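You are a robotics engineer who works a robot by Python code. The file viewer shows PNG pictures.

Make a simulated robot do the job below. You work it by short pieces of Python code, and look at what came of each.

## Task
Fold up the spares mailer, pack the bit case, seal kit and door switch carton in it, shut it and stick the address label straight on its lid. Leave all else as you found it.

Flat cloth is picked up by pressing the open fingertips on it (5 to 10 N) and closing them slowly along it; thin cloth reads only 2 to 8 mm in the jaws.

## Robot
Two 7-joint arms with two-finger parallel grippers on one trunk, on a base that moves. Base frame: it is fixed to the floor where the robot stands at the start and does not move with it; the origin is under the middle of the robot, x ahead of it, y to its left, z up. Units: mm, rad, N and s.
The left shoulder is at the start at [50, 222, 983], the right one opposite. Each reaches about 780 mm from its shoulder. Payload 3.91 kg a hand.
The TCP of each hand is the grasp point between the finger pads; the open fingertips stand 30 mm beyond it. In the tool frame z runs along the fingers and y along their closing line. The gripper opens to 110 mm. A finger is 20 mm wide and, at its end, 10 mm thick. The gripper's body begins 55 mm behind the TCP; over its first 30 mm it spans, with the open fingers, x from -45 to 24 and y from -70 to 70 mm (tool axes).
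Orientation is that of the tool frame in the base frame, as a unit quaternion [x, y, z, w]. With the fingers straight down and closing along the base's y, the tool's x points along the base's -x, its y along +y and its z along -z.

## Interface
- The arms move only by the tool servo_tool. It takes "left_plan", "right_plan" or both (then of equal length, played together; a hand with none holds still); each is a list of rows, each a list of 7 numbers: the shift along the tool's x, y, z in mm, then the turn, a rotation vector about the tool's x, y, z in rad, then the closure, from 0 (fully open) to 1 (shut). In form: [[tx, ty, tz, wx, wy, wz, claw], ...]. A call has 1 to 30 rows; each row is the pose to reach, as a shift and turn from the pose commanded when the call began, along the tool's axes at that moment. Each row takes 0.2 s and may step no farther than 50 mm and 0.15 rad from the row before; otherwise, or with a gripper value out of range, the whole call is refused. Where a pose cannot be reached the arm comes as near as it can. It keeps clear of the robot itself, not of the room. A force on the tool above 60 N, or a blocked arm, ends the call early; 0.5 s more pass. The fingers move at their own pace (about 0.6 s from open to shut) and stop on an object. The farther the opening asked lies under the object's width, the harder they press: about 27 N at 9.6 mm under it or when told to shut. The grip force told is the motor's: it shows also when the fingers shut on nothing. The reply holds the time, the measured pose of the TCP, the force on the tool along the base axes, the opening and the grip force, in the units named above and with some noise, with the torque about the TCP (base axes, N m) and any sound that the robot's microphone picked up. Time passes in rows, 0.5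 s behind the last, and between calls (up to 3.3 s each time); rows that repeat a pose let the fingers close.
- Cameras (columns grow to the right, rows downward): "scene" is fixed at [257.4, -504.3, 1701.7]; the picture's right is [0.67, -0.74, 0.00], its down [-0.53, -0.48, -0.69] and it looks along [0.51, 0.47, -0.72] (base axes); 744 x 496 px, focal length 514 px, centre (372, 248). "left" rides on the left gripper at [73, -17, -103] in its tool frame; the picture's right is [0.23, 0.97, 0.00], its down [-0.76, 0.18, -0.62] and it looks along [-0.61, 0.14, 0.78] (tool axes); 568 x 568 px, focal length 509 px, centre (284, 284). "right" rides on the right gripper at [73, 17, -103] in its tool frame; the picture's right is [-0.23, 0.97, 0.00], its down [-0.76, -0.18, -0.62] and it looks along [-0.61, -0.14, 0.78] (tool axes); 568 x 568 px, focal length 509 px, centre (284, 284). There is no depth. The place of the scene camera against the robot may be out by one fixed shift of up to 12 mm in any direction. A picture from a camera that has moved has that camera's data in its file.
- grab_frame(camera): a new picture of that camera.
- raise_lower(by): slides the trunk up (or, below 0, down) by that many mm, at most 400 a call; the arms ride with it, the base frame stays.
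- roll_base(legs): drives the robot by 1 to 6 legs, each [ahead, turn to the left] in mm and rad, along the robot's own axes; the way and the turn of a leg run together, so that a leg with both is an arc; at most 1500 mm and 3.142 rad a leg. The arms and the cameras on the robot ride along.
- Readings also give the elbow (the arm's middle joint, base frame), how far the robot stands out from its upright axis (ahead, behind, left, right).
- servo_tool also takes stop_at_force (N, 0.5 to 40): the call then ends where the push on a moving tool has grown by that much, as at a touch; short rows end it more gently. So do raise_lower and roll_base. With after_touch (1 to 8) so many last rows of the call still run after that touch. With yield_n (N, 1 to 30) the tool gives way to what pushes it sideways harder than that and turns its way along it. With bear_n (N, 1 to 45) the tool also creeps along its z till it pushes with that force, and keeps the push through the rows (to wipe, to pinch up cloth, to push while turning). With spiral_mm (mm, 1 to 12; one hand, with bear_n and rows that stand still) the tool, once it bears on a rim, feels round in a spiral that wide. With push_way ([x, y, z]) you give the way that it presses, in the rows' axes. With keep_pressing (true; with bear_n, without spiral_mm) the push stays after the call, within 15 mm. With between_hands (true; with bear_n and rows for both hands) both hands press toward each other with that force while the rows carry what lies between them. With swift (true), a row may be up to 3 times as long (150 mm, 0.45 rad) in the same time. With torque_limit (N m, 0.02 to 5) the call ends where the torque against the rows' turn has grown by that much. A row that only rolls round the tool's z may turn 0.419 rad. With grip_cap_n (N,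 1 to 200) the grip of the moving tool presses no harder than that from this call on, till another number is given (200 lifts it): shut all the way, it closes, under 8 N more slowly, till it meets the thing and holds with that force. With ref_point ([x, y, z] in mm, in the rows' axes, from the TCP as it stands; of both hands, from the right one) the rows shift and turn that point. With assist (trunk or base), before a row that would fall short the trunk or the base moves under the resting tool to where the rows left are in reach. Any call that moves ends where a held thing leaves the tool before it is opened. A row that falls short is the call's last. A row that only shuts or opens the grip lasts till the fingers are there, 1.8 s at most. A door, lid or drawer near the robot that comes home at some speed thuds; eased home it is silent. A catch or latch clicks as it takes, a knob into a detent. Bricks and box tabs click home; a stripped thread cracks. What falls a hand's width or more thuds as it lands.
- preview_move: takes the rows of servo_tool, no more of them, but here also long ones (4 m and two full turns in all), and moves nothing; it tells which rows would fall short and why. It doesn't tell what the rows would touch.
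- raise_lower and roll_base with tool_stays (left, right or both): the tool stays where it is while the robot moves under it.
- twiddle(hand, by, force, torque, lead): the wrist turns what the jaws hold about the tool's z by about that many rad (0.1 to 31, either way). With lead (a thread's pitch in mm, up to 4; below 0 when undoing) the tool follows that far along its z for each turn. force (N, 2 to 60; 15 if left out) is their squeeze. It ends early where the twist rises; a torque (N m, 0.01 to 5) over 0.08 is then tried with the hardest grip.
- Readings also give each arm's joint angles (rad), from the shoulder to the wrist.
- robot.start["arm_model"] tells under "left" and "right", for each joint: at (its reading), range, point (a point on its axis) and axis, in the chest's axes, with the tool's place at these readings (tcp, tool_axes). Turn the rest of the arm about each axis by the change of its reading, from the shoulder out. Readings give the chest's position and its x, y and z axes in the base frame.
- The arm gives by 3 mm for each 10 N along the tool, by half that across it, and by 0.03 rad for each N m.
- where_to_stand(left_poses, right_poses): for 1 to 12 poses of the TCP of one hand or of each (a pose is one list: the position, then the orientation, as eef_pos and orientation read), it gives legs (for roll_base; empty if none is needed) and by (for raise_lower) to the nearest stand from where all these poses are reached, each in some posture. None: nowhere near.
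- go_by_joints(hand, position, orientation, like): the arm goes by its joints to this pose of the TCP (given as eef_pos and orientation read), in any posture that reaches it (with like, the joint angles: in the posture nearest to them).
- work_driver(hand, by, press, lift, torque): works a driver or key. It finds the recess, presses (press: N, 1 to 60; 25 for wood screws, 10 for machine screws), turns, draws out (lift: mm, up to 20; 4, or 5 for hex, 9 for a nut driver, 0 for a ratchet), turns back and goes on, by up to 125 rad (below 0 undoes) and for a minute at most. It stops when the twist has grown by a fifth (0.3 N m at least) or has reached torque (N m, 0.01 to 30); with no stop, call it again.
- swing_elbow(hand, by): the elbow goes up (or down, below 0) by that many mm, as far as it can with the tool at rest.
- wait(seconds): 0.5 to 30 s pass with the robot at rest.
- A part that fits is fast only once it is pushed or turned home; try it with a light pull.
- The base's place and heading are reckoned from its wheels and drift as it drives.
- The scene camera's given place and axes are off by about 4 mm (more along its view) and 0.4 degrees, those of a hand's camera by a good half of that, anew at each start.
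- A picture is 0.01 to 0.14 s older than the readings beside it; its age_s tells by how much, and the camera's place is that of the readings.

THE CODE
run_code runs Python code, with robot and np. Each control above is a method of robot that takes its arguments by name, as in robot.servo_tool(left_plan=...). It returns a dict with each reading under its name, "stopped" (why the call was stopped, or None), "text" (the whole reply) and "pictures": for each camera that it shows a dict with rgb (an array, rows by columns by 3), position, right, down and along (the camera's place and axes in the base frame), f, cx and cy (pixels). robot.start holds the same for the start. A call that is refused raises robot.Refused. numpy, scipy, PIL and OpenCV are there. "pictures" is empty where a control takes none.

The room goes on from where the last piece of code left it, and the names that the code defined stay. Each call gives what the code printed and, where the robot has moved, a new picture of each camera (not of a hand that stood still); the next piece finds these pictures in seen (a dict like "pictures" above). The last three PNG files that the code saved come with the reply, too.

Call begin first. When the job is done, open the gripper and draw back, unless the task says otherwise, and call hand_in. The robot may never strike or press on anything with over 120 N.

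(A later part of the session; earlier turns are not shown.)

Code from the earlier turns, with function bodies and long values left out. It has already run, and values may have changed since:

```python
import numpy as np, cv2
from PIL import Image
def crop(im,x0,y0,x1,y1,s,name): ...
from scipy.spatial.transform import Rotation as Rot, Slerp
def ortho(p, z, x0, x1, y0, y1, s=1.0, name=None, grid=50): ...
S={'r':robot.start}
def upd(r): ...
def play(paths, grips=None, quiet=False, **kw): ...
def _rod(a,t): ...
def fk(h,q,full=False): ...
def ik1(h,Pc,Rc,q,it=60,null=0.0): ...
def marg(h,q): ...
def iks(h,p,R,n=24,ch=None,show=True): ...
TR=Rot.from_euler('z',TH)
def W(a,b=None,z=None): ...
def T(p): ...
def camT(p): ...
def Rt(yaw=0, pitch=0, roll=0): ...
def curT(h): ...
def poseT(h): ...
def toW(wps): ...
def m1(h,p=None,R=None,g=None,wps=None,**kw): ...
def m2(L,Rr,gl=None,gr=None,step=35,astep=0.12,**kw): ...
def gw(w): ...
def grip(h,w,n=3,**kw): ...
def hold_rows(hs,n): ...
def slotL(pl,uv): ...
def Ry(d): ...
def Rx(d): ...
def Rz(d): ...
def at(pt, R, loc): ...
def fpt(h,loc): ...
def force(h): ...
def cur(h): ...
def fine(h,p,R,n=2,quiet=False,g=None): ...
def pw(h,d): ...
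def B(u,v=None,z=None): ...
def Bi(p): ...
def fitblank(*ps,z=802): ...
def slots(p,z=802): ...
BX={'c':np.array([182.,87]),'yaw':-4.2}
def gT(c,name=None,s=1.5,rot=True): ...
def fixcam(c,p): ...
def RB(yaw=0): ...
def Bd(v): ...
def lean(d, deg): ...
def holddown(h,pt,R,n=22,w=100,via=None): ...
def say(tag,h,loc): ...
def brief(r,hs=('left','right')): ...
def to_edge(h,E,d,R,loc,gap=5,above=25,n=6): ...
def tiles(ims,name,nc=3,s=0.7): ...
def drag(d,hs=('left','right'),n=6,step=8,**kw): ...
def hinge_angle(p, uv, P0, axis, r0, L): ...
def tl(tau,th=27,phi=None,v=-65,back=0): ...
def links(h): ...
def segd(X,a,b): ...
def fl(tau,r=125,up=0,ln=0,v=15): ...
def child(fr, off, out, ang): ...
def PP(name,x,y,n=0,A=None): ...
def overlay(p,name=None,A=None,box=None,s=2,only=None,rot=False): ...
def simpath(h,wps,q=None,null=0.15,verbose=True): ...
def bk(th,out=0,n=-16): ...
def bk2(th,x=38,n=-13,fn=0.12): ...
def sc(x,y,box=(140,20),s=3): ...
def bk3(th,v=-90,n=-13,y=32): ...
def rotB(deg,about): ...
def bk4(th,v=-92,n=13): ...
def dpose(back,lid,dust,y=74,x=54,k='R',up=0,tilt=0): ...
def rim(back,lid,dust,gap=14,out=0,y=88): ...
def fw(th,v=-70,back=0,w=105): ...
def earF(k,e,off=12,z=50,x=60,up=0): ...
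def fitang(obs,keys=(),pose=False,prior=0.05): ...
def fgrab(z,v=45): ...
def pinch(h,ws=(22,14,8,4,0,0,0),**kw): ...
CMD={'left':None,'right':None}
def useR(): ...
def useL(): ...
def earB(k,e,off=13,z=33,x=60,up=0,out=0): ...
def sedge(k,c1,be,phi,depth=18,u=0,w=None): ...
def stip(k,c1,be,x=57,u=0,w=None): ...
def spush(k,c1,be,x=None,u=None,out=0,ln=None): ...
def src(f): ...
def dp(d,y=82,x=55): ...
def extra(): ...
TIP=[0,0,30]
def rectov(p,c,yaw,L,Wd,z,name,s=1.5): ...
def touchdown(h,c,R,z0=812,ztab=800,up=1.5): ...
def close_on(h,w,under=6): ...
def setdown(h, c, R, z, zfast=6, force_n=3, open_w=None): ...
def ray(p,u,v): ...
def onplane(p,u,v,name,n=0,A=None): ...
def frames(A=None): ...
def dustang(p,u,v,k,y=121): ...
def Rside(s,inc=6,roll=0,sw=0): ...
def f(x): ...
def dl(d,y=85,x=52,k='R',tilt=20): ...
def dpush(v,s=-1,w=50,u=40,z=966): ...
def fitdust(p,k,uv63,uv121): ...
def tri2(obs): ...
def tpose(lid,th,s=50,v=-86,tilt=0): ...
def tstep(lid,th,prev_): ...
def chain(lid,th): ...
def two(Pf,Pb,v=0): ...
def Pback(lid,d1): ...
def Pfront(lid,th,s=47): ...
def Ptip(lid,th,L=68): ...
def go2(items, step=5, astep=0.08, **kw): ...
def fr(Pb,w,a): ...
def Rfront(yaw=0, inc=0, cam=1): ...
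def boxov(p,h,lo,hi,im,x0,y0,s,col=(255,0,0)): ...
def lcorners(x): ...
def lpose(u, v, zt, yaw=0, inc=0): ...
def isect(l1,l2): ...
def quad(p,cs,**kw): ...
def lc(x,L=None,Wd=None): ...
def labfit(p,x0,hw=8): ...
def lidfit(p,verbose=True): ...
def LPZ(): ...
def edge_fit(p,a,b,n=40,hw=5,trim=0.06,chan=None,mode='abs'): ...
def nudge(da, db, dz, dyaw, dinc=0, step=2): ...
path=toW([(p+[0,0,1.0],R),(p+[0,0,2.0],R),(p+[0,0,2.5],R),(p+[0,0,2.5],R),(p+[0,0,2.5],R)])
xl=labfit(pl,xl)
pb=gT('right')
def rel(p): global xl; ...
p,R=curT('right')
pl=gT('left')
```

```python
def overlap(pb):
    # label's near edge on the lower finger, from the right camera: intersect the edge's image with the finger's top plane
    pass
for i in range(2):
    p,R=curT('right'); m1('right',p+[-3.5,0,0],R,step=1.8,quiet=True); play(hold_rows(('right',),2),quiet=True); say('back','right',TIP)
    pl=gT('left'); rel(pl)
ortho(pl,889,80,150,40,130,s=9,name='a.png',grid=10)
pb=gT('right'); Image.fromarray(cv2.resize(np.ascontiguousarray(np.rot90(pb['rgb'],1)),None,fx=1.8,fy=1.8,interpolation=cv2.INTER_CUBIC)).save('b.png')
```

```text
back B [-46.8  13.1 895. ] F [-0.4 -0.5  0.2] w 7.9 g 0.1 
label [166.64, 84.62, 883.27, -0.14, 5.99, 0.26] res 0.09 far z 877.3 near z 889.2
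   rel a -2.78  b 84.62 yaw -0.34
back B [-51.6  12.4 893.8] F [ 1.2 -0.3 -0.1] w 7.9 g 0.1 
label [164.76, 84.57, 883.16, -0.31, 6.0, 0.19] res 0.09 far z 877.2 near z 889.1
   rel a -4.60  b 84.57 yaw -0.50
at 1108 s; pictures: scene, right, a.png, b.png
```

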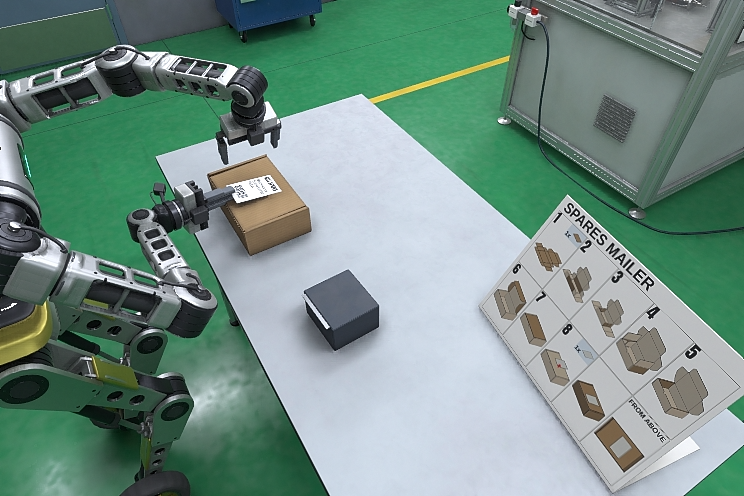

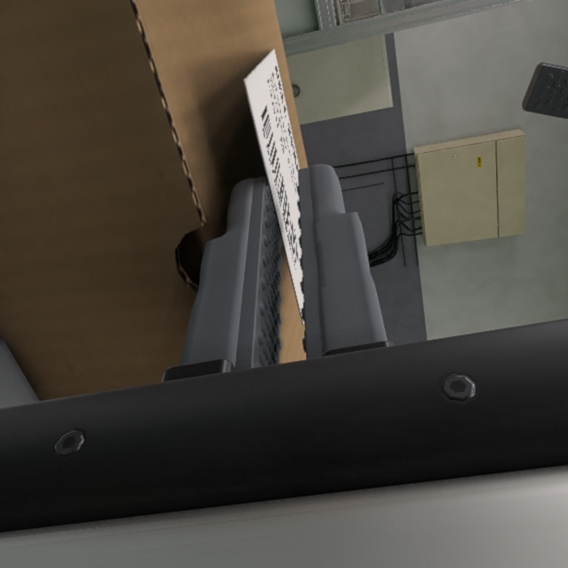

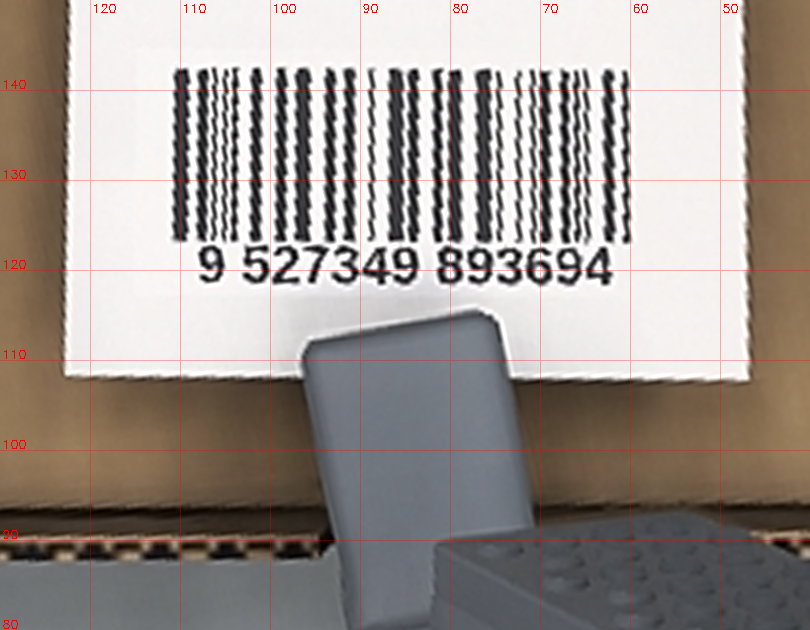

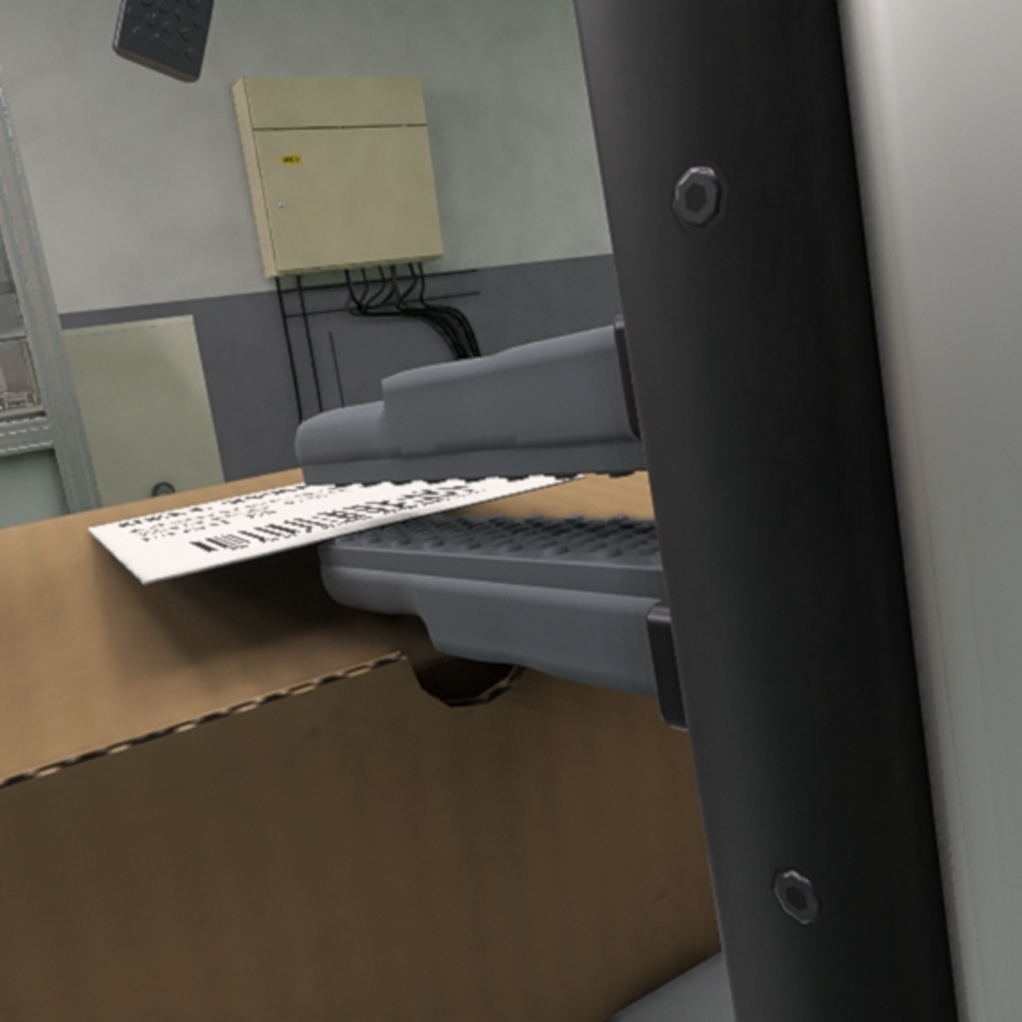

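```python
p,R=curT('right')
path=toW([(p+[0,0,-0.5],R),(p+[0,0,-1.0],R)]+[(p+[0,0,-1.5],R)]*4)
play({'right':path},{'right':[gw(5),gw(3),gw(1),1,1,1]})
pl=gT('left'); rel(pl)
def nudge(da,db,dz,dyaw,dinc=0,step=2):
    p,R=curT('right'); c=p+R.apply(TIP)+R.apply([-np.sin(np.radians(10.3)),0,np.cos(np.radians(10.3))])*50
    Q=Rot.from_euler('z',dyaw,degrees=True)*Rot.from_euler('y',dinc,degrees=True)
    m1('right',c+Q.apply(p-c)+[da,db,dz],Q*R,step=step,quiet=True); play(hold_rows(('right',),2),quiet=True); say('nudge','right',TIP)
nudge(4,0,0.5,0.5); xl=xl+[4,0,0.5,0.5,0,0]; pl=gT('left'); rel(pl)
nudge(4,-0.3,0,0.5); xl=xl+[4,0,0,0.5,0,0]; pl=gT('left'); rel(pl)
```

```text
right p [ 86.4  80.8 895.8] tipB [-49.2  12.6 892.5] z [0.98, 0.16, -0.11] y [0.11, 0.0, 0.99] F [-0.   0.7  0.4] w 0.2 g 25.2 q [0.8, 0.3, -1.6, 1.9, 2.5, 1.5, 0.0]
['stops so far: 1, the hardest at 78 N']
label [165.9, 83.73, 884.46, -0.5, 6.34, -0.08] res 0.09 far z 878.2 near z 890.7
   rel a -3.51  b 83.73 yaw -0.68
nudge B [-46.9  10.8 891.7] F [ 0.4  0.4 -1.2] w 0.2 g 25.7 
label [169.05, 83.57, 884.76, 0.01, 6.29, -0.09] res 0.09 far z 878.5 near z 891.0
   rel a -0.38  b 83.57 yaw -0.19
nudge B [-42.5  10.3 892.9] F [-0.  -0.3  0. ] w 0.2 g 26.4 
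label [173.27, 83.34, 885.19, 0.51, 6.31, -0.08] res 0.10 far z 878.9 near z 891.5
   rel a 3.92  b 83.34 yaw 0.31
at 1112 s; pictures: scene, right
```

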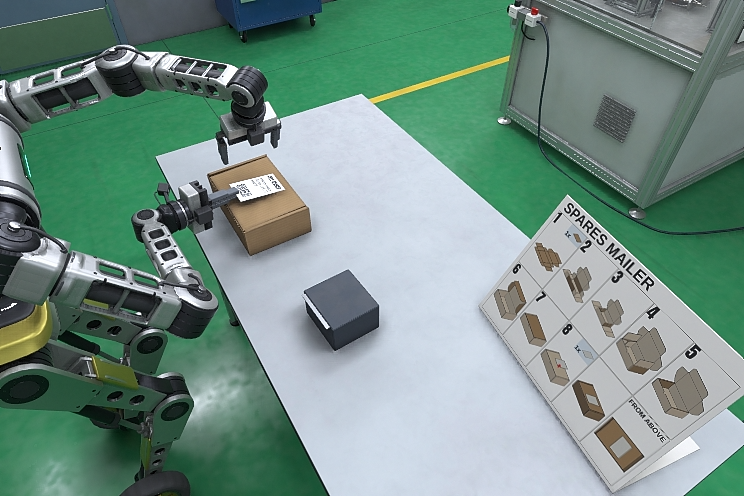

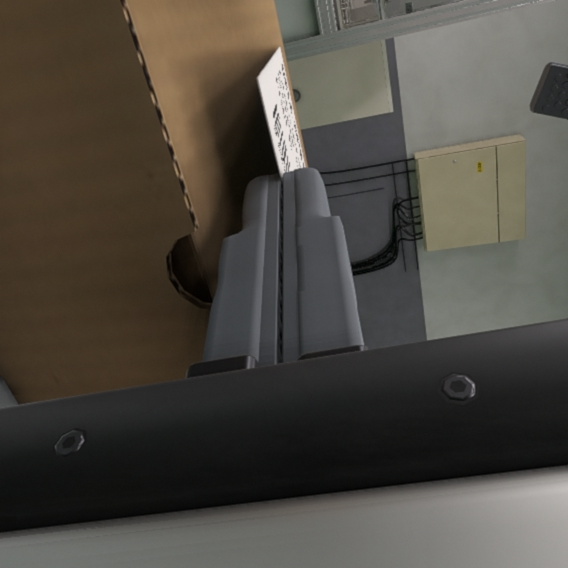

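```python
nudge(0,0.6,-0.5,0.1)
p,R=curT('right')
path=toW([(p+[0,0,0.7],R),(p+[0,0,1.3],R)]+[(p+[0,0,1.8],R)]*3)
play({'right':path},{'right':[gw(3),gw(5),gw(7),gw(7),gw(7)]},quiet=True); say('open','right',TIP)
pl=gT('left'); rel(pl)
p,R=curT('right'); m1('right',wps=[(p+[-16,0,0],R),(p+[-45,0,6],R)],step=3,quiet=True); play(hold_rows(('right',),3),quiet=True); say('out','right',TIP); print(extra())
pl=gT('left'); xl=np.array([170,84,877,0.2,-1.2,0]); rel(pl)
ortho(pl,877,60,280,-60,230,s=3.5,name='a.png',grid=20)
pb=gT('right'); Image.fromarray(cv2.resize(np.ascontiguousarray(np.rot90(pb['rgb'],1)),None,fx=1.8,fy=1.8,interpolation=cv2.INTER_CUBIC)).save('b.png')
```

```text
nudge B [-42.8   9.9 893.2] F [-0.5 -0.5  0.6] w 0.2 g 25.6 
open B [-43.1  10.6 895.1] F [-0.   0.1 -0.4] w 7.3 g 0.1 
label [172.88, 84.0, 883.77, 0.71, 6.34, 0.2] res 0.10 far z 877.5 near z 890.1
   rel a 3.45  b 84.00 yaw 0.52
out B [-87.5  12.3 900.4] F [ 0.2  0.5 -0.3] w 7.3 g 0.1 
[]
label [169.19, 84.37, 875.53, 0.02, -1.8, 0.17] res 0.05 far z 877.3 near z 873.7
   rel a -0.23  b 84.37 yaw -0.16
at 1119 s; pictures: scene, right, a.png, b.png
```

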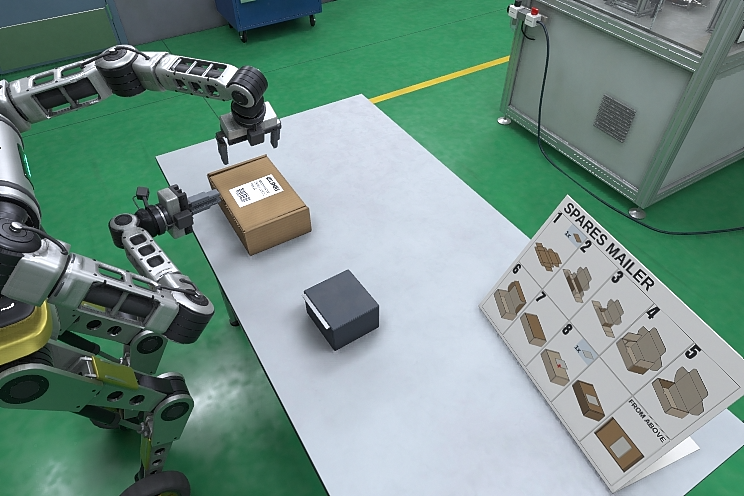

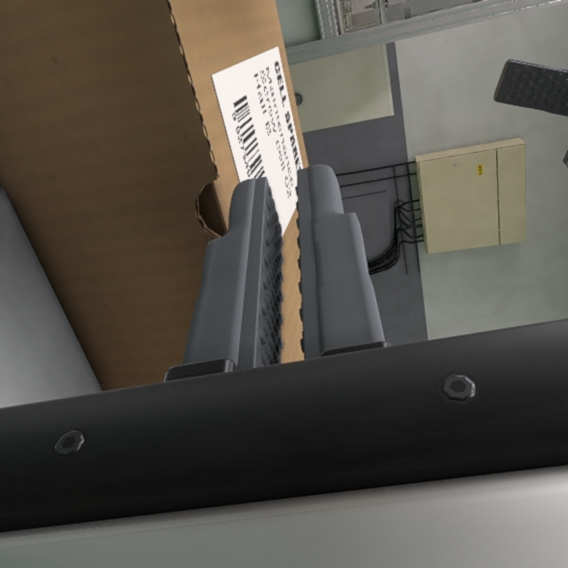

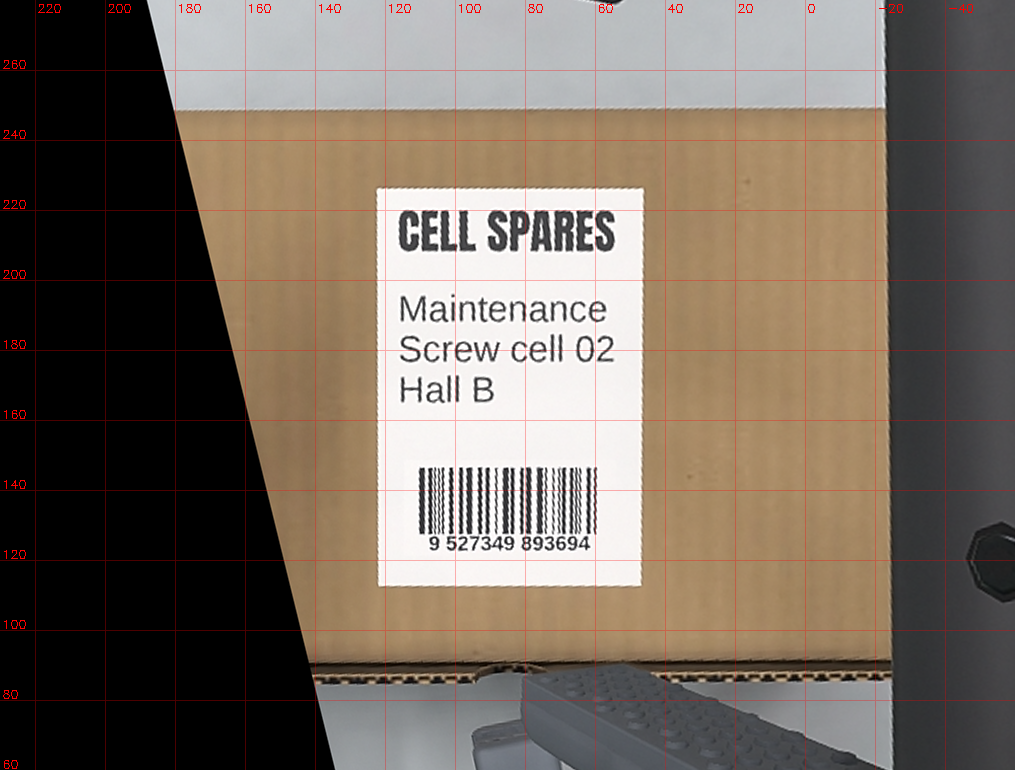

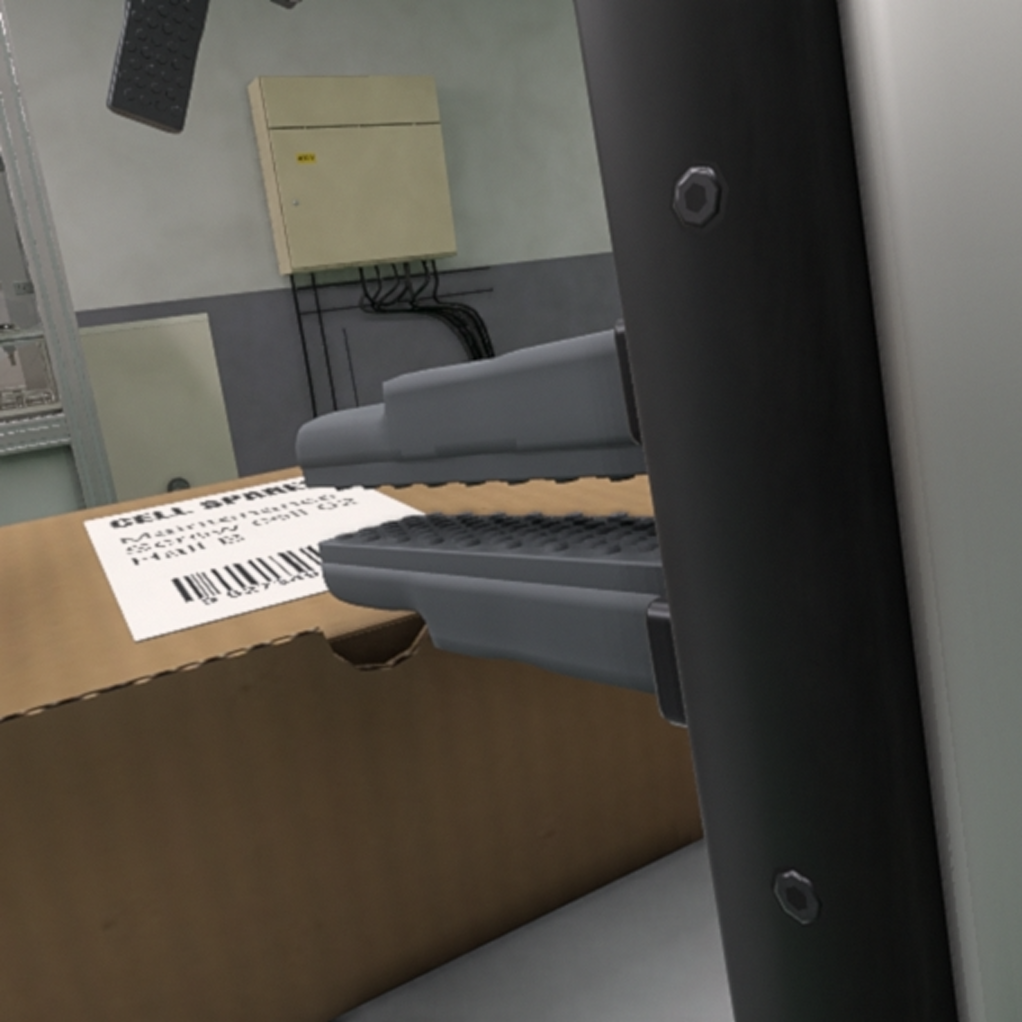

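```python
p,R=curT('right'); m1('right',p+[-25,0,12],R,step=10,quiet=True)
useL(); BX['c']=np.array([169.2,84.4]); BX['yaw']=0.1
RP=RB(-90)
m1('left',*at(B(0,0,910),RP,TIP),g=1.0,step=20,quiet=True)
def press(u,v,n=12,rows_=10):
    zl=875.5+u*0.031
    m1('left',*at(B(u,v,zl+12),RP,TIP),step=15,quiet=True)
    fine('left',*at(B(u,v,zl+4),RP,TIP),n=1,quiet=True)
    play(hold_rows(('left',),rows_),bear_n=n,push_way=pw('left',[0,0,-1]),quiet=True); say(f'press {u},{v}','left',TIP); ex=extra()
    if ex: print(ex)
    CMD['left']=None; p,R=curT('left'); m1('left',p+[0,0,13],R,step=7,quiet=True)
press(0,0,12,14)
pl=gT('left','a.png',s=1.3,rot=False)
pb=gT('right'); Image.fromarray(cv2.resize(np.ascontiguousarray(np.rot90(pb['rgb'],1)),None,fx=1.5,fy=1.5,interpolation=cv2.INTER_CUBIC)).save('b.png')
```

```text
press 0,0 B [ -0.8  -2.  877.8] F [-1.9  1.3 10.9] w 0.0 g 13.5
at 1127 s; pictures: scene, right, left, a.png, b.png
```

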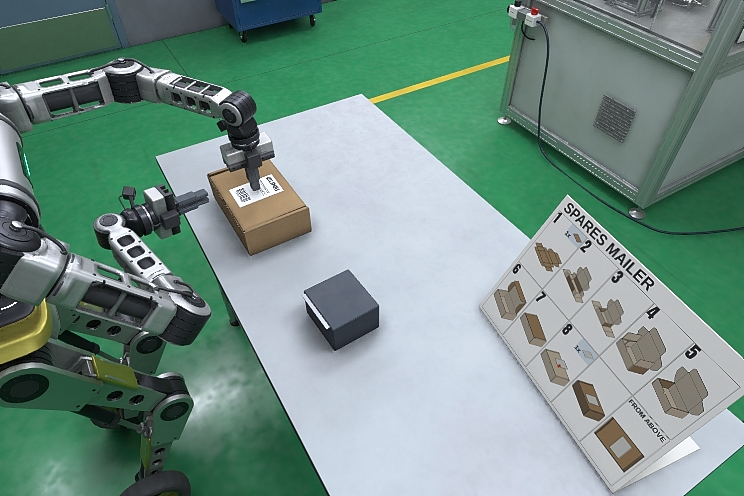

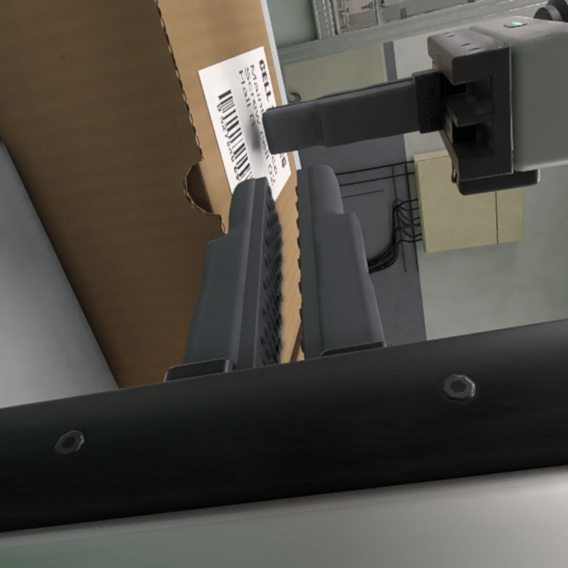

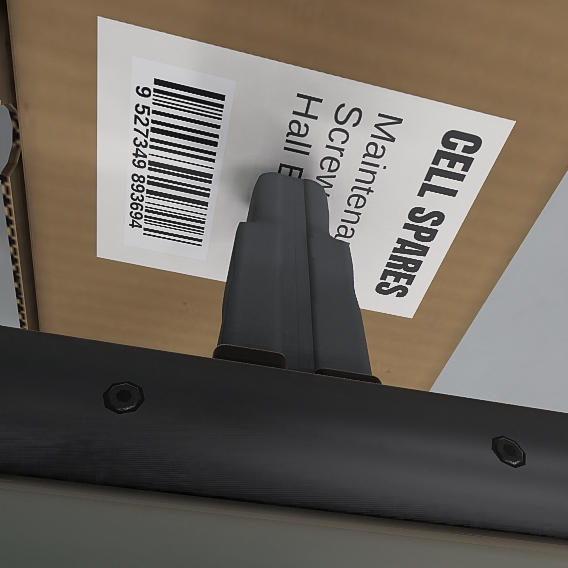

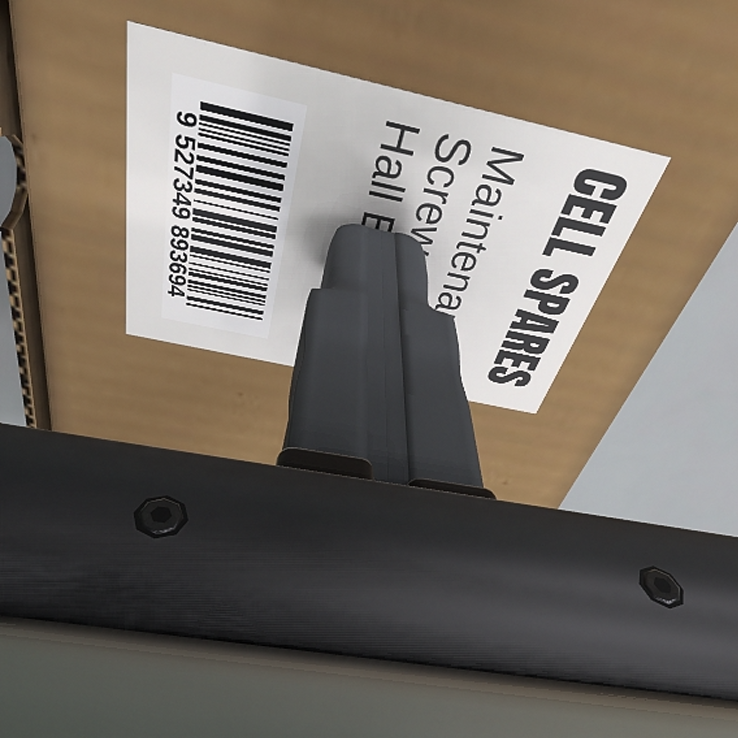

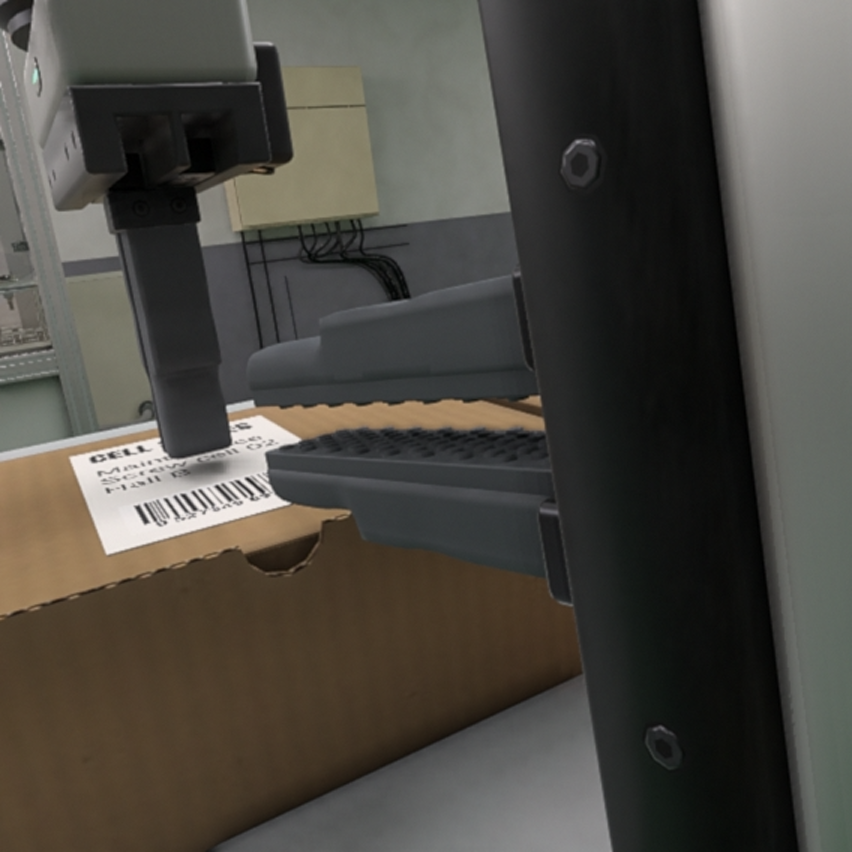

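```python
for u,v in ((24,0),(46,0),(46,26),(0,26),(-46,26),(-46,0),(-24,0),(-46,-26),(0,-26),(46,-26)):
    press(u,v,12,10)
m1('left',*at(B(0,0,990),lean(Bd([0,1,0]),22)*RB(-90),TIP),step=20,quiet=True); grip('left',110,n=4,quiet=True)
pl=gT('left'); xl=np.array([169.2,84.4,875.5,0.1,-1.8,0]); rel(pl); lidfit(pl)
ortho(pl,876,60,280,-60,230,s=3.5,name='a.png',grid=20);
```

```text
press 24,0 B [ 25.9  -1.3 878.5] F [-2.   2.2 12.9] w 0.0 g 13.6 
press 46,0 B [ 46.6  -0.3 879.3] F [-1.9  1.1 12.5] w 0.0 g 14.0 
press 46,26 B [ 46.9  25.6 878.9] F [-2.4  0.7 12.8] w 0.0 g 13.7 
press 0,26 B [  0.8  25.7 877.8] F [-2.8  1.7 11.4] w 0.0 g 14.0 
press -46,26 B [-47.   23.3 876.9] F [-2.4  0.5 11.3] w 0.0 g 13.4 
press -46,0 B [-44.5   0.2 876. ] F [-1.2  2.5 11.9] w 0.0 g 13.9 
press -24,0 B [-23.7   1.  878.4] F [-1.9  3.5 12.3] w 0.0 g 13.4 
press -46,-26 B [-46.1 -25.3 876.2] F [ 0.1  0.9 13. ] w 0.0 g 13.4 
press 0,-26 B [ -0.3 -26.7 878.3] F [-1.5  2.7 13. ] w 0.0 g 13.6 
press 46,-26 B [ 47.  -23.6 879.1] F [-1.   1.5 12.9] w 0.0 g 13.8 
label [169.47, 84.75, 876.12, -0.13, -2.05, 0.18] res 0.04 far z 878.2 near z 874.1
   rel a -0.46  b 84.75 yaw -0.18
lid back a,yaw [248.94, 0.05] front [91.03, 0.17]
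at 1179 s; pictures: scene, left, a.png
```

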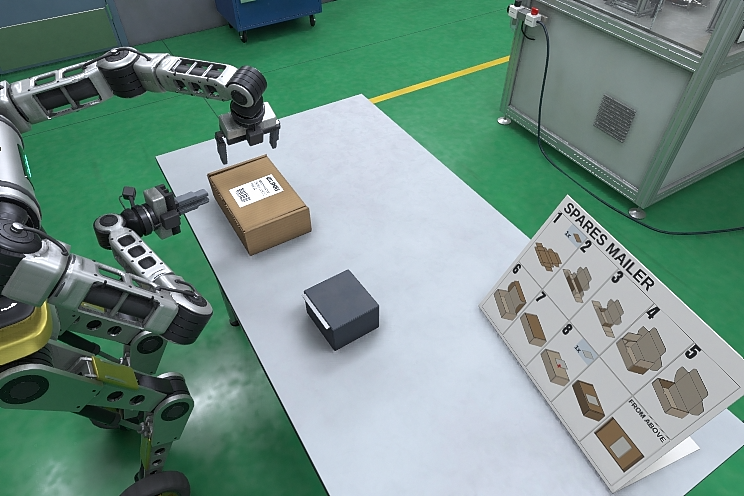

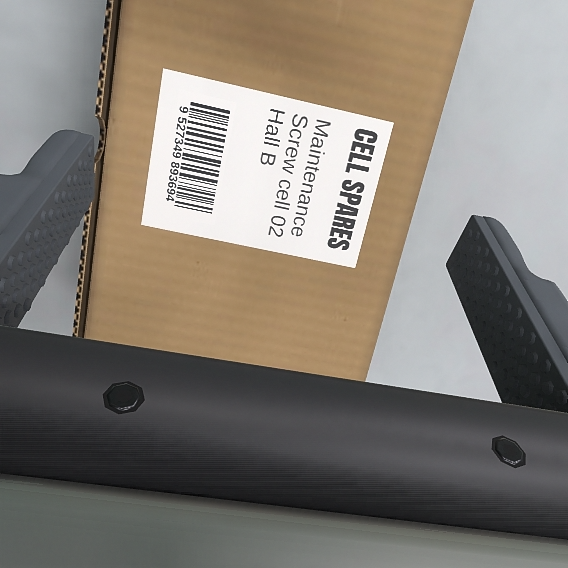

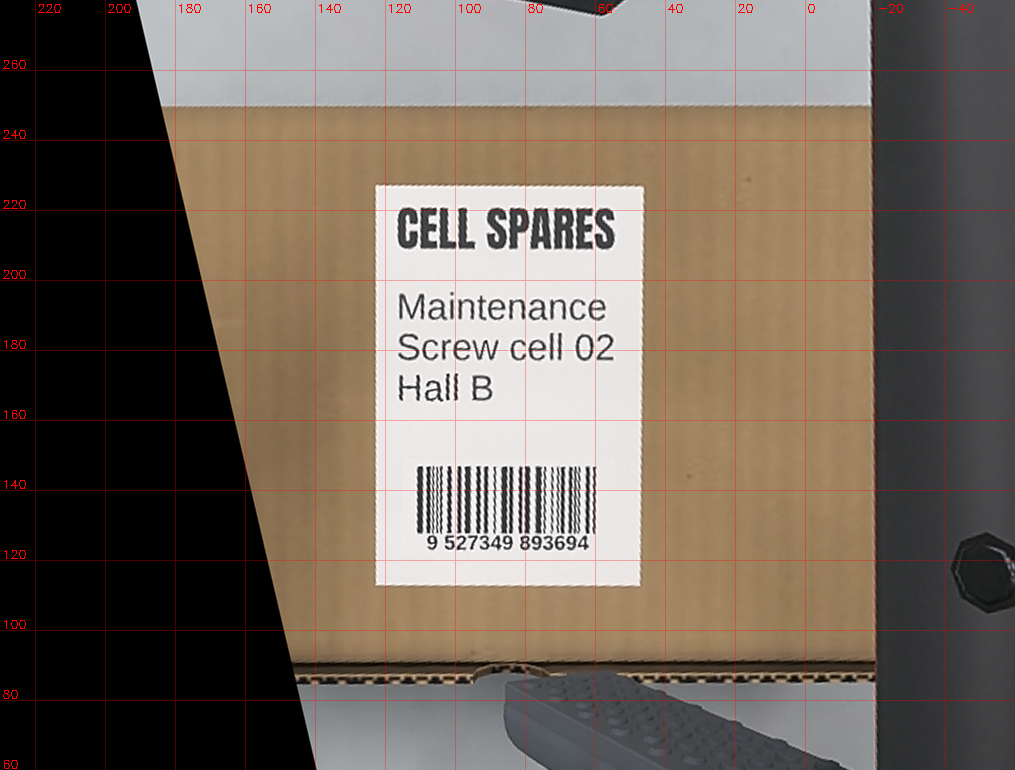

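```python
x_before=xl.copy()
m1('left',*at(B(40,22,905),RP,TIP),g=1.0,step=20,quiet=True)
fine('left',*at(B(40,22,882),RP,TIP),n=1,quiet=True)
play(hold_rows(('left',),6),bear_n=4,push_way=pw('left',[0,0,-1]),keep_pressing=True,quiet=True); say('on','left',TIP)
for i in range(3):
    CMD['left']=None; p,R=curT('left')
    play({'left':toW([(p+Bd([0,-k*1.5,0]),R) for k in (1,2,3,4,4)])},bear_n=4,push_way=pw('left',[0,0,-1]),keep_pressing=True,quiet=True); say('rub','left',TIP)
CMD['left']=None; p,R=curT('left'); m1('left',p+[0,0,15],R,step=7,quiet=True)
m1('left',*at(B(0,0,990),lean(Bd([0,1,0]),22)*RB(-90),TIP),step=20,quiet=True); grip('left',110,n=4,quiet=True)
pl=gT('left'); rel(pl); lidfit(pl)
ortho(pl,876,60,280,-60,230,s=3.5,name='a.png',grid=20);
```

```text
on B [ 40.1  21.9 880. ] F [-0.7  0.6  4.4] w 0.1 g 19.7 
rub B [ 39.2  17.5 878.8] F [-0.8  2.4  3.4] w 0.1 g 20.5 
rub B [ 39.7  10.7 879.2] F [-0.4  2.8  5.5] w 0.1 g 19.9 
rub B [ 39.3   5.  878.9] F [1.1 2.2 4.5] w 0.1 g 19.6 
label [169.69, 87.62, 874.73, -0.83, -5.76, 1.11] res 1.14 far z 880.5 near z 869.0
   rel a -1.04  b 87.62 yaw -0.25
lid back a,yaw [249.73, -0.58] front [91.63, -0.38]
at 1191 s; pictures: scene, left, a.png
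```

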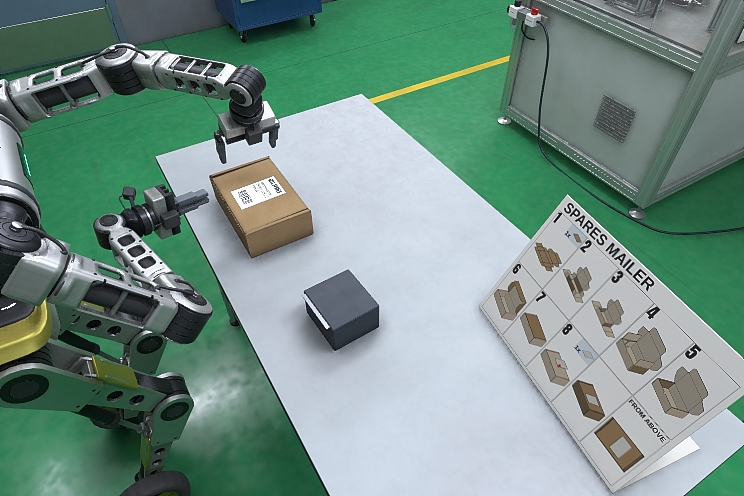

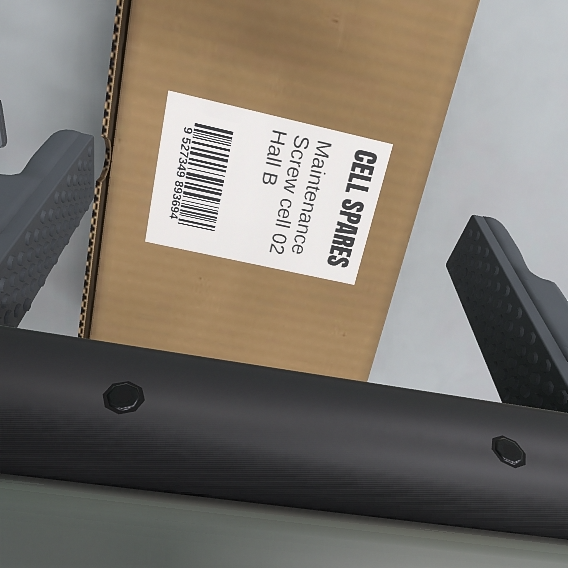

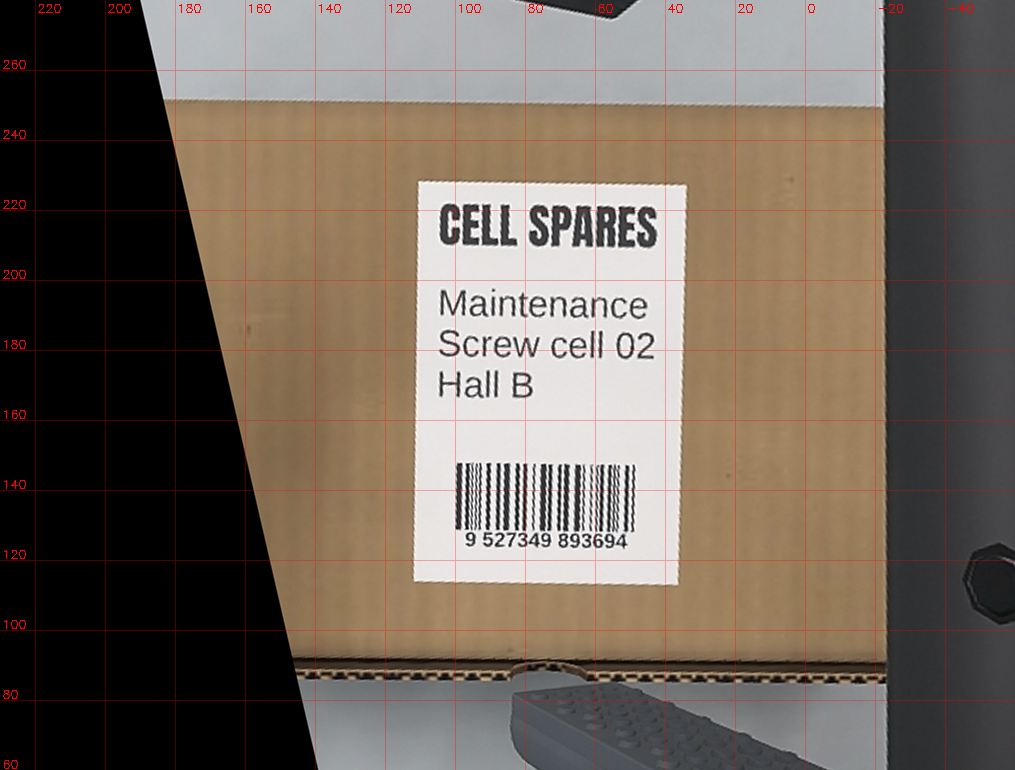

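```python
p,R=curT('right')
m2([at(B(-20,100,1000),RB(-90),TIP)],[(p+[-20,-120,40],R)],gw(110),gw(110),step=20)
upd(robot.wait(seconds=15)); print(extra())
pl=gT('left','a.png',s=1.5,rot=False)
ps=gT('scene')
s0=robot.start['pictures']['scene']['rgb']
Image.fromarray(np.vstack([cv2.resize(np.ascontiguousarray(x[100:496,130:744]),None,fx=1.7,fy=1.7,interpolation=cv2.INTER_CUBIC) for x in (s0,ps['rgb'])])).save('b.png')
crop(ps['rgb'],195,140,335,270,7,'c.png')
```

```text
left p [ 150.5  184.5 1028.8] tipB [-18.6 100.2 998.8] z [-0.0, 0.0, -1.0] y [1.0, -0.0, -0.0] F [ 0.3 -0.5 -0.1] w 109.7 g 0.0 q [1.7, 0.5, -1.6, 1.4, 1.7, -1.7, -0.7]
right p [  4.9 -40.5 955.8] tipB [-135.3 -119.   952.5] z [0.98, 0.19, -0.11] y [0.11, 0.01, 0.99] F [ 0.1  0.4 -0.5] w 109.9 g 0.0 q [0.8, 0.8, -1.7, 2.5, 2.4, 1.6, -0.1]
['stops so far: 1, the hardest at 78 N']
[]
at 1208 s; pictures: scene, right, left, a.png, b.png, c.png
```

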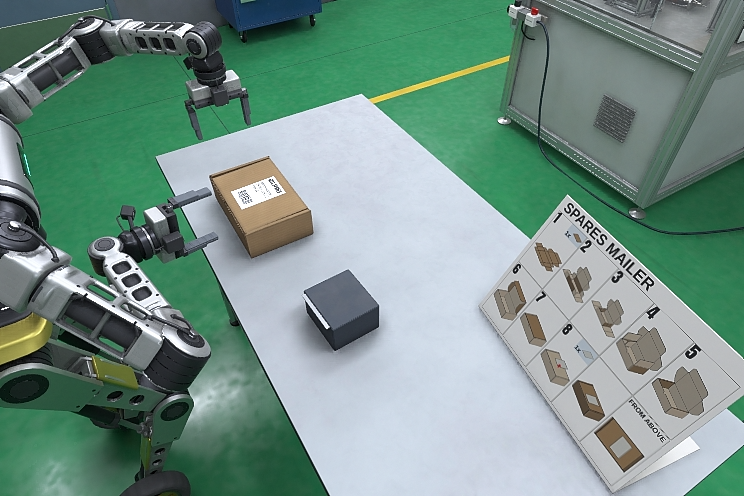

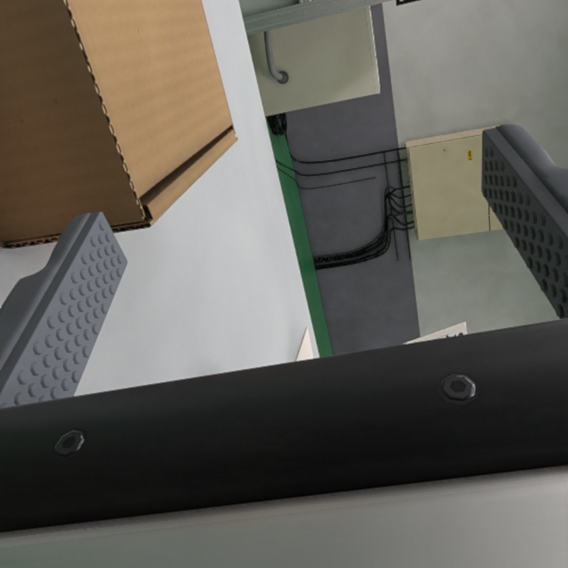

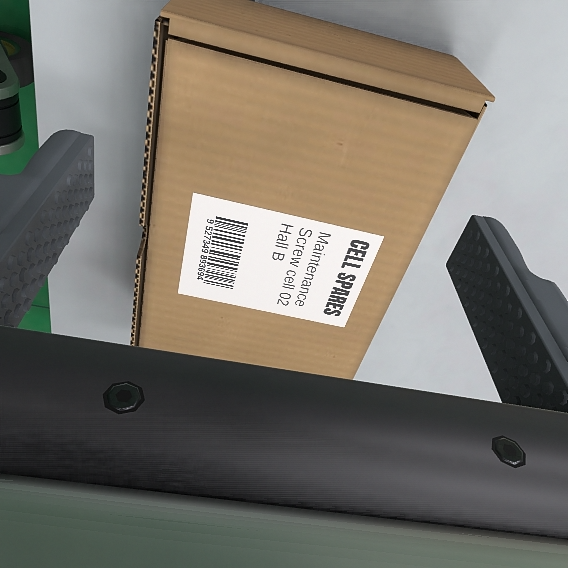

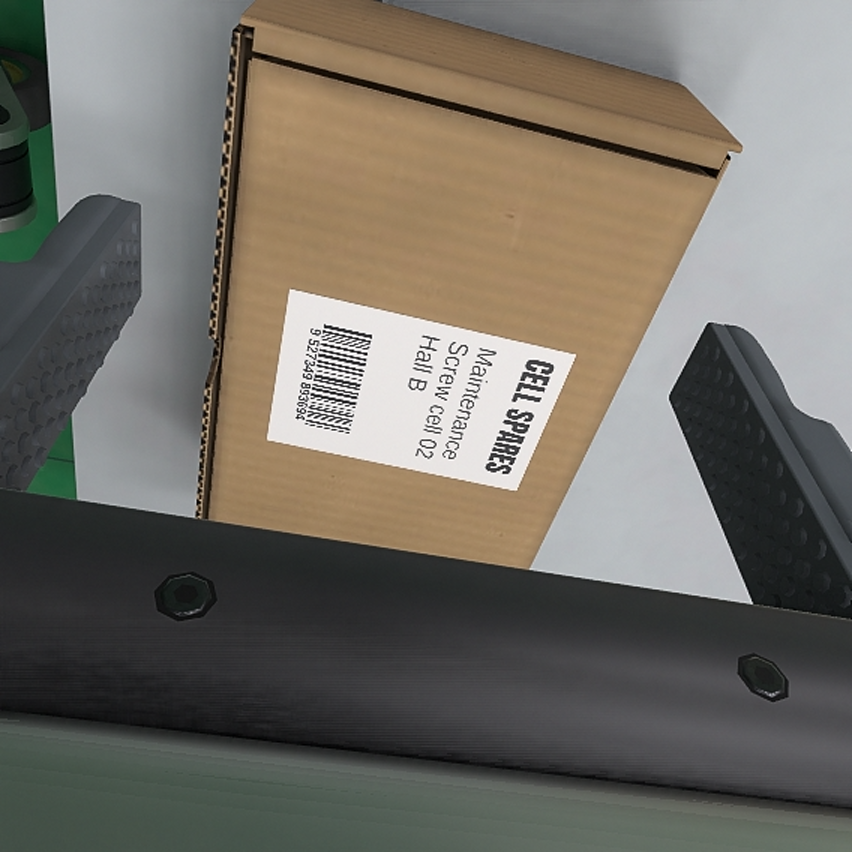

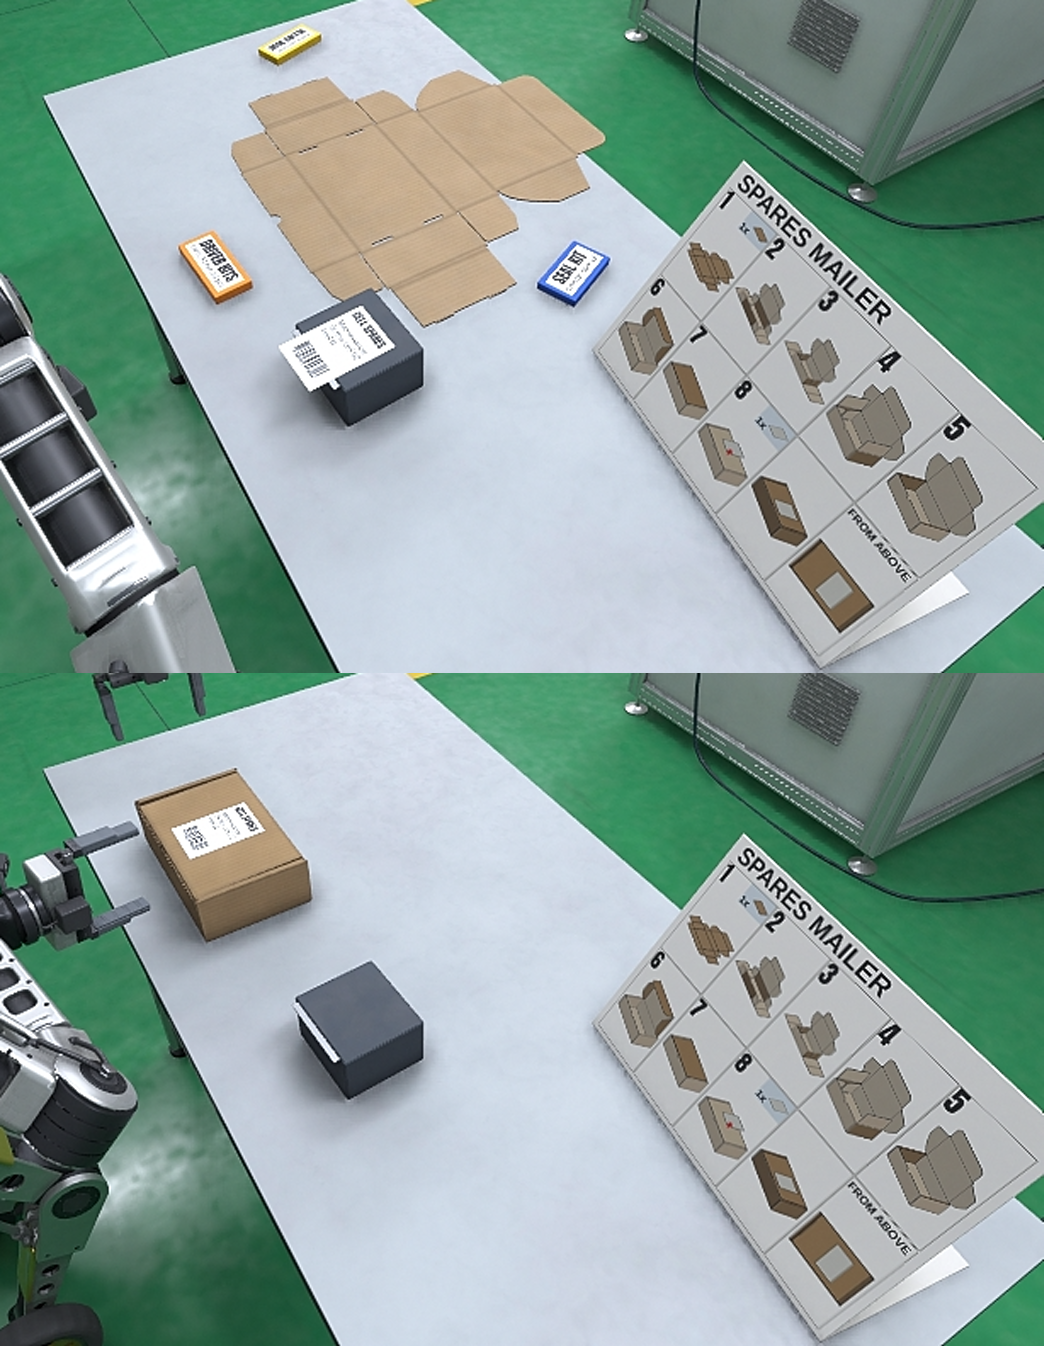

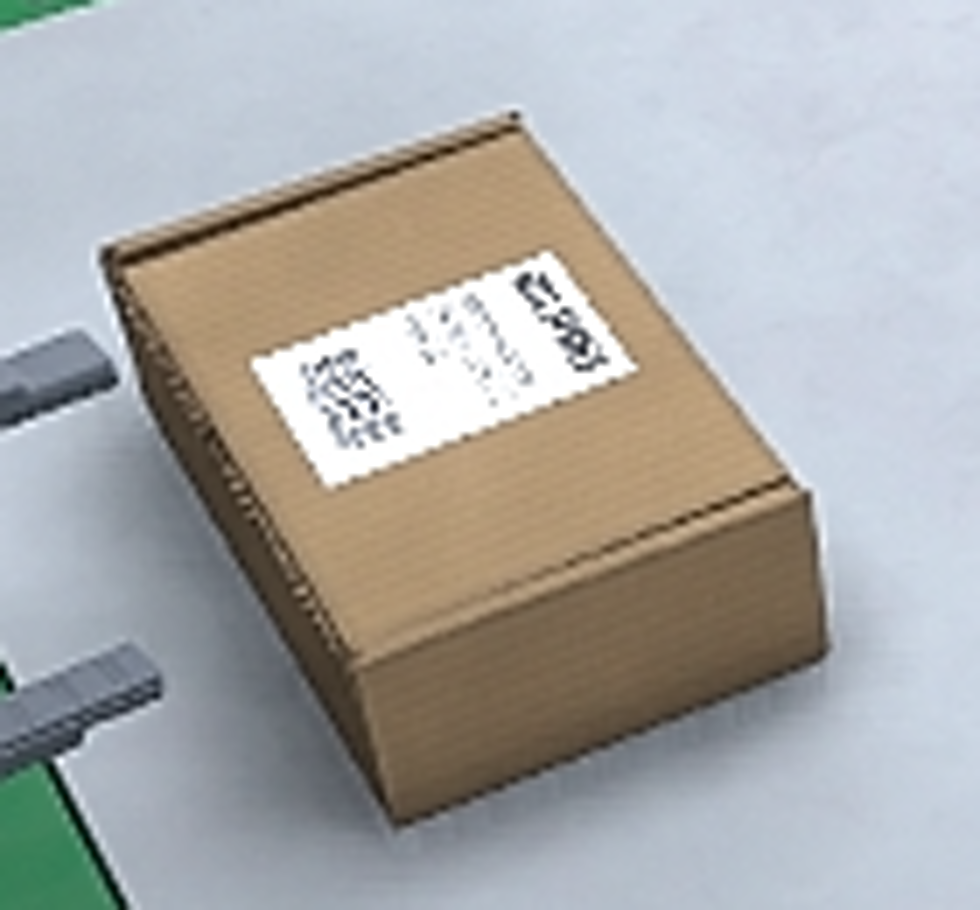

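```python
r=upd(robot.roll_base(legs=[[-150,0]])); CMD['left']=None; CMD['right']=None; brief(r)
upd(robot.wait(seconds=3)); ps=gT('scene'); crop(ps['rgb'],195,140,335,270,6,'c.png')
```

```text
left p [  -0.8  182.3 1029.2] tipB [-169.9   98.3  999.2] z [-0.0, 0.0, -1.0] y [1.0, -0.0, -0.0] F [-0.3  0.3  0.8] w 109.7 g 0.1 q [1.7, 0.5, -1.6, 1.4, 1.7, -1.7, -0.7]
right p [-147.5  -42.   956.3] tipB [-287.6 -120.3  953. ] z [0.98, 0.19, -0.11] y [0.11, 0.01, 0.99] F [-0.7  0.6  0.3] w 109.9 g 0.0 q [0.8, 0.8, -1.7, 2.5, 2.4, 1.6, -0.1]
['stops so far: 1, the hardest at 78 N']
at 1213 s; pictures: scene, right, left, c.png
```

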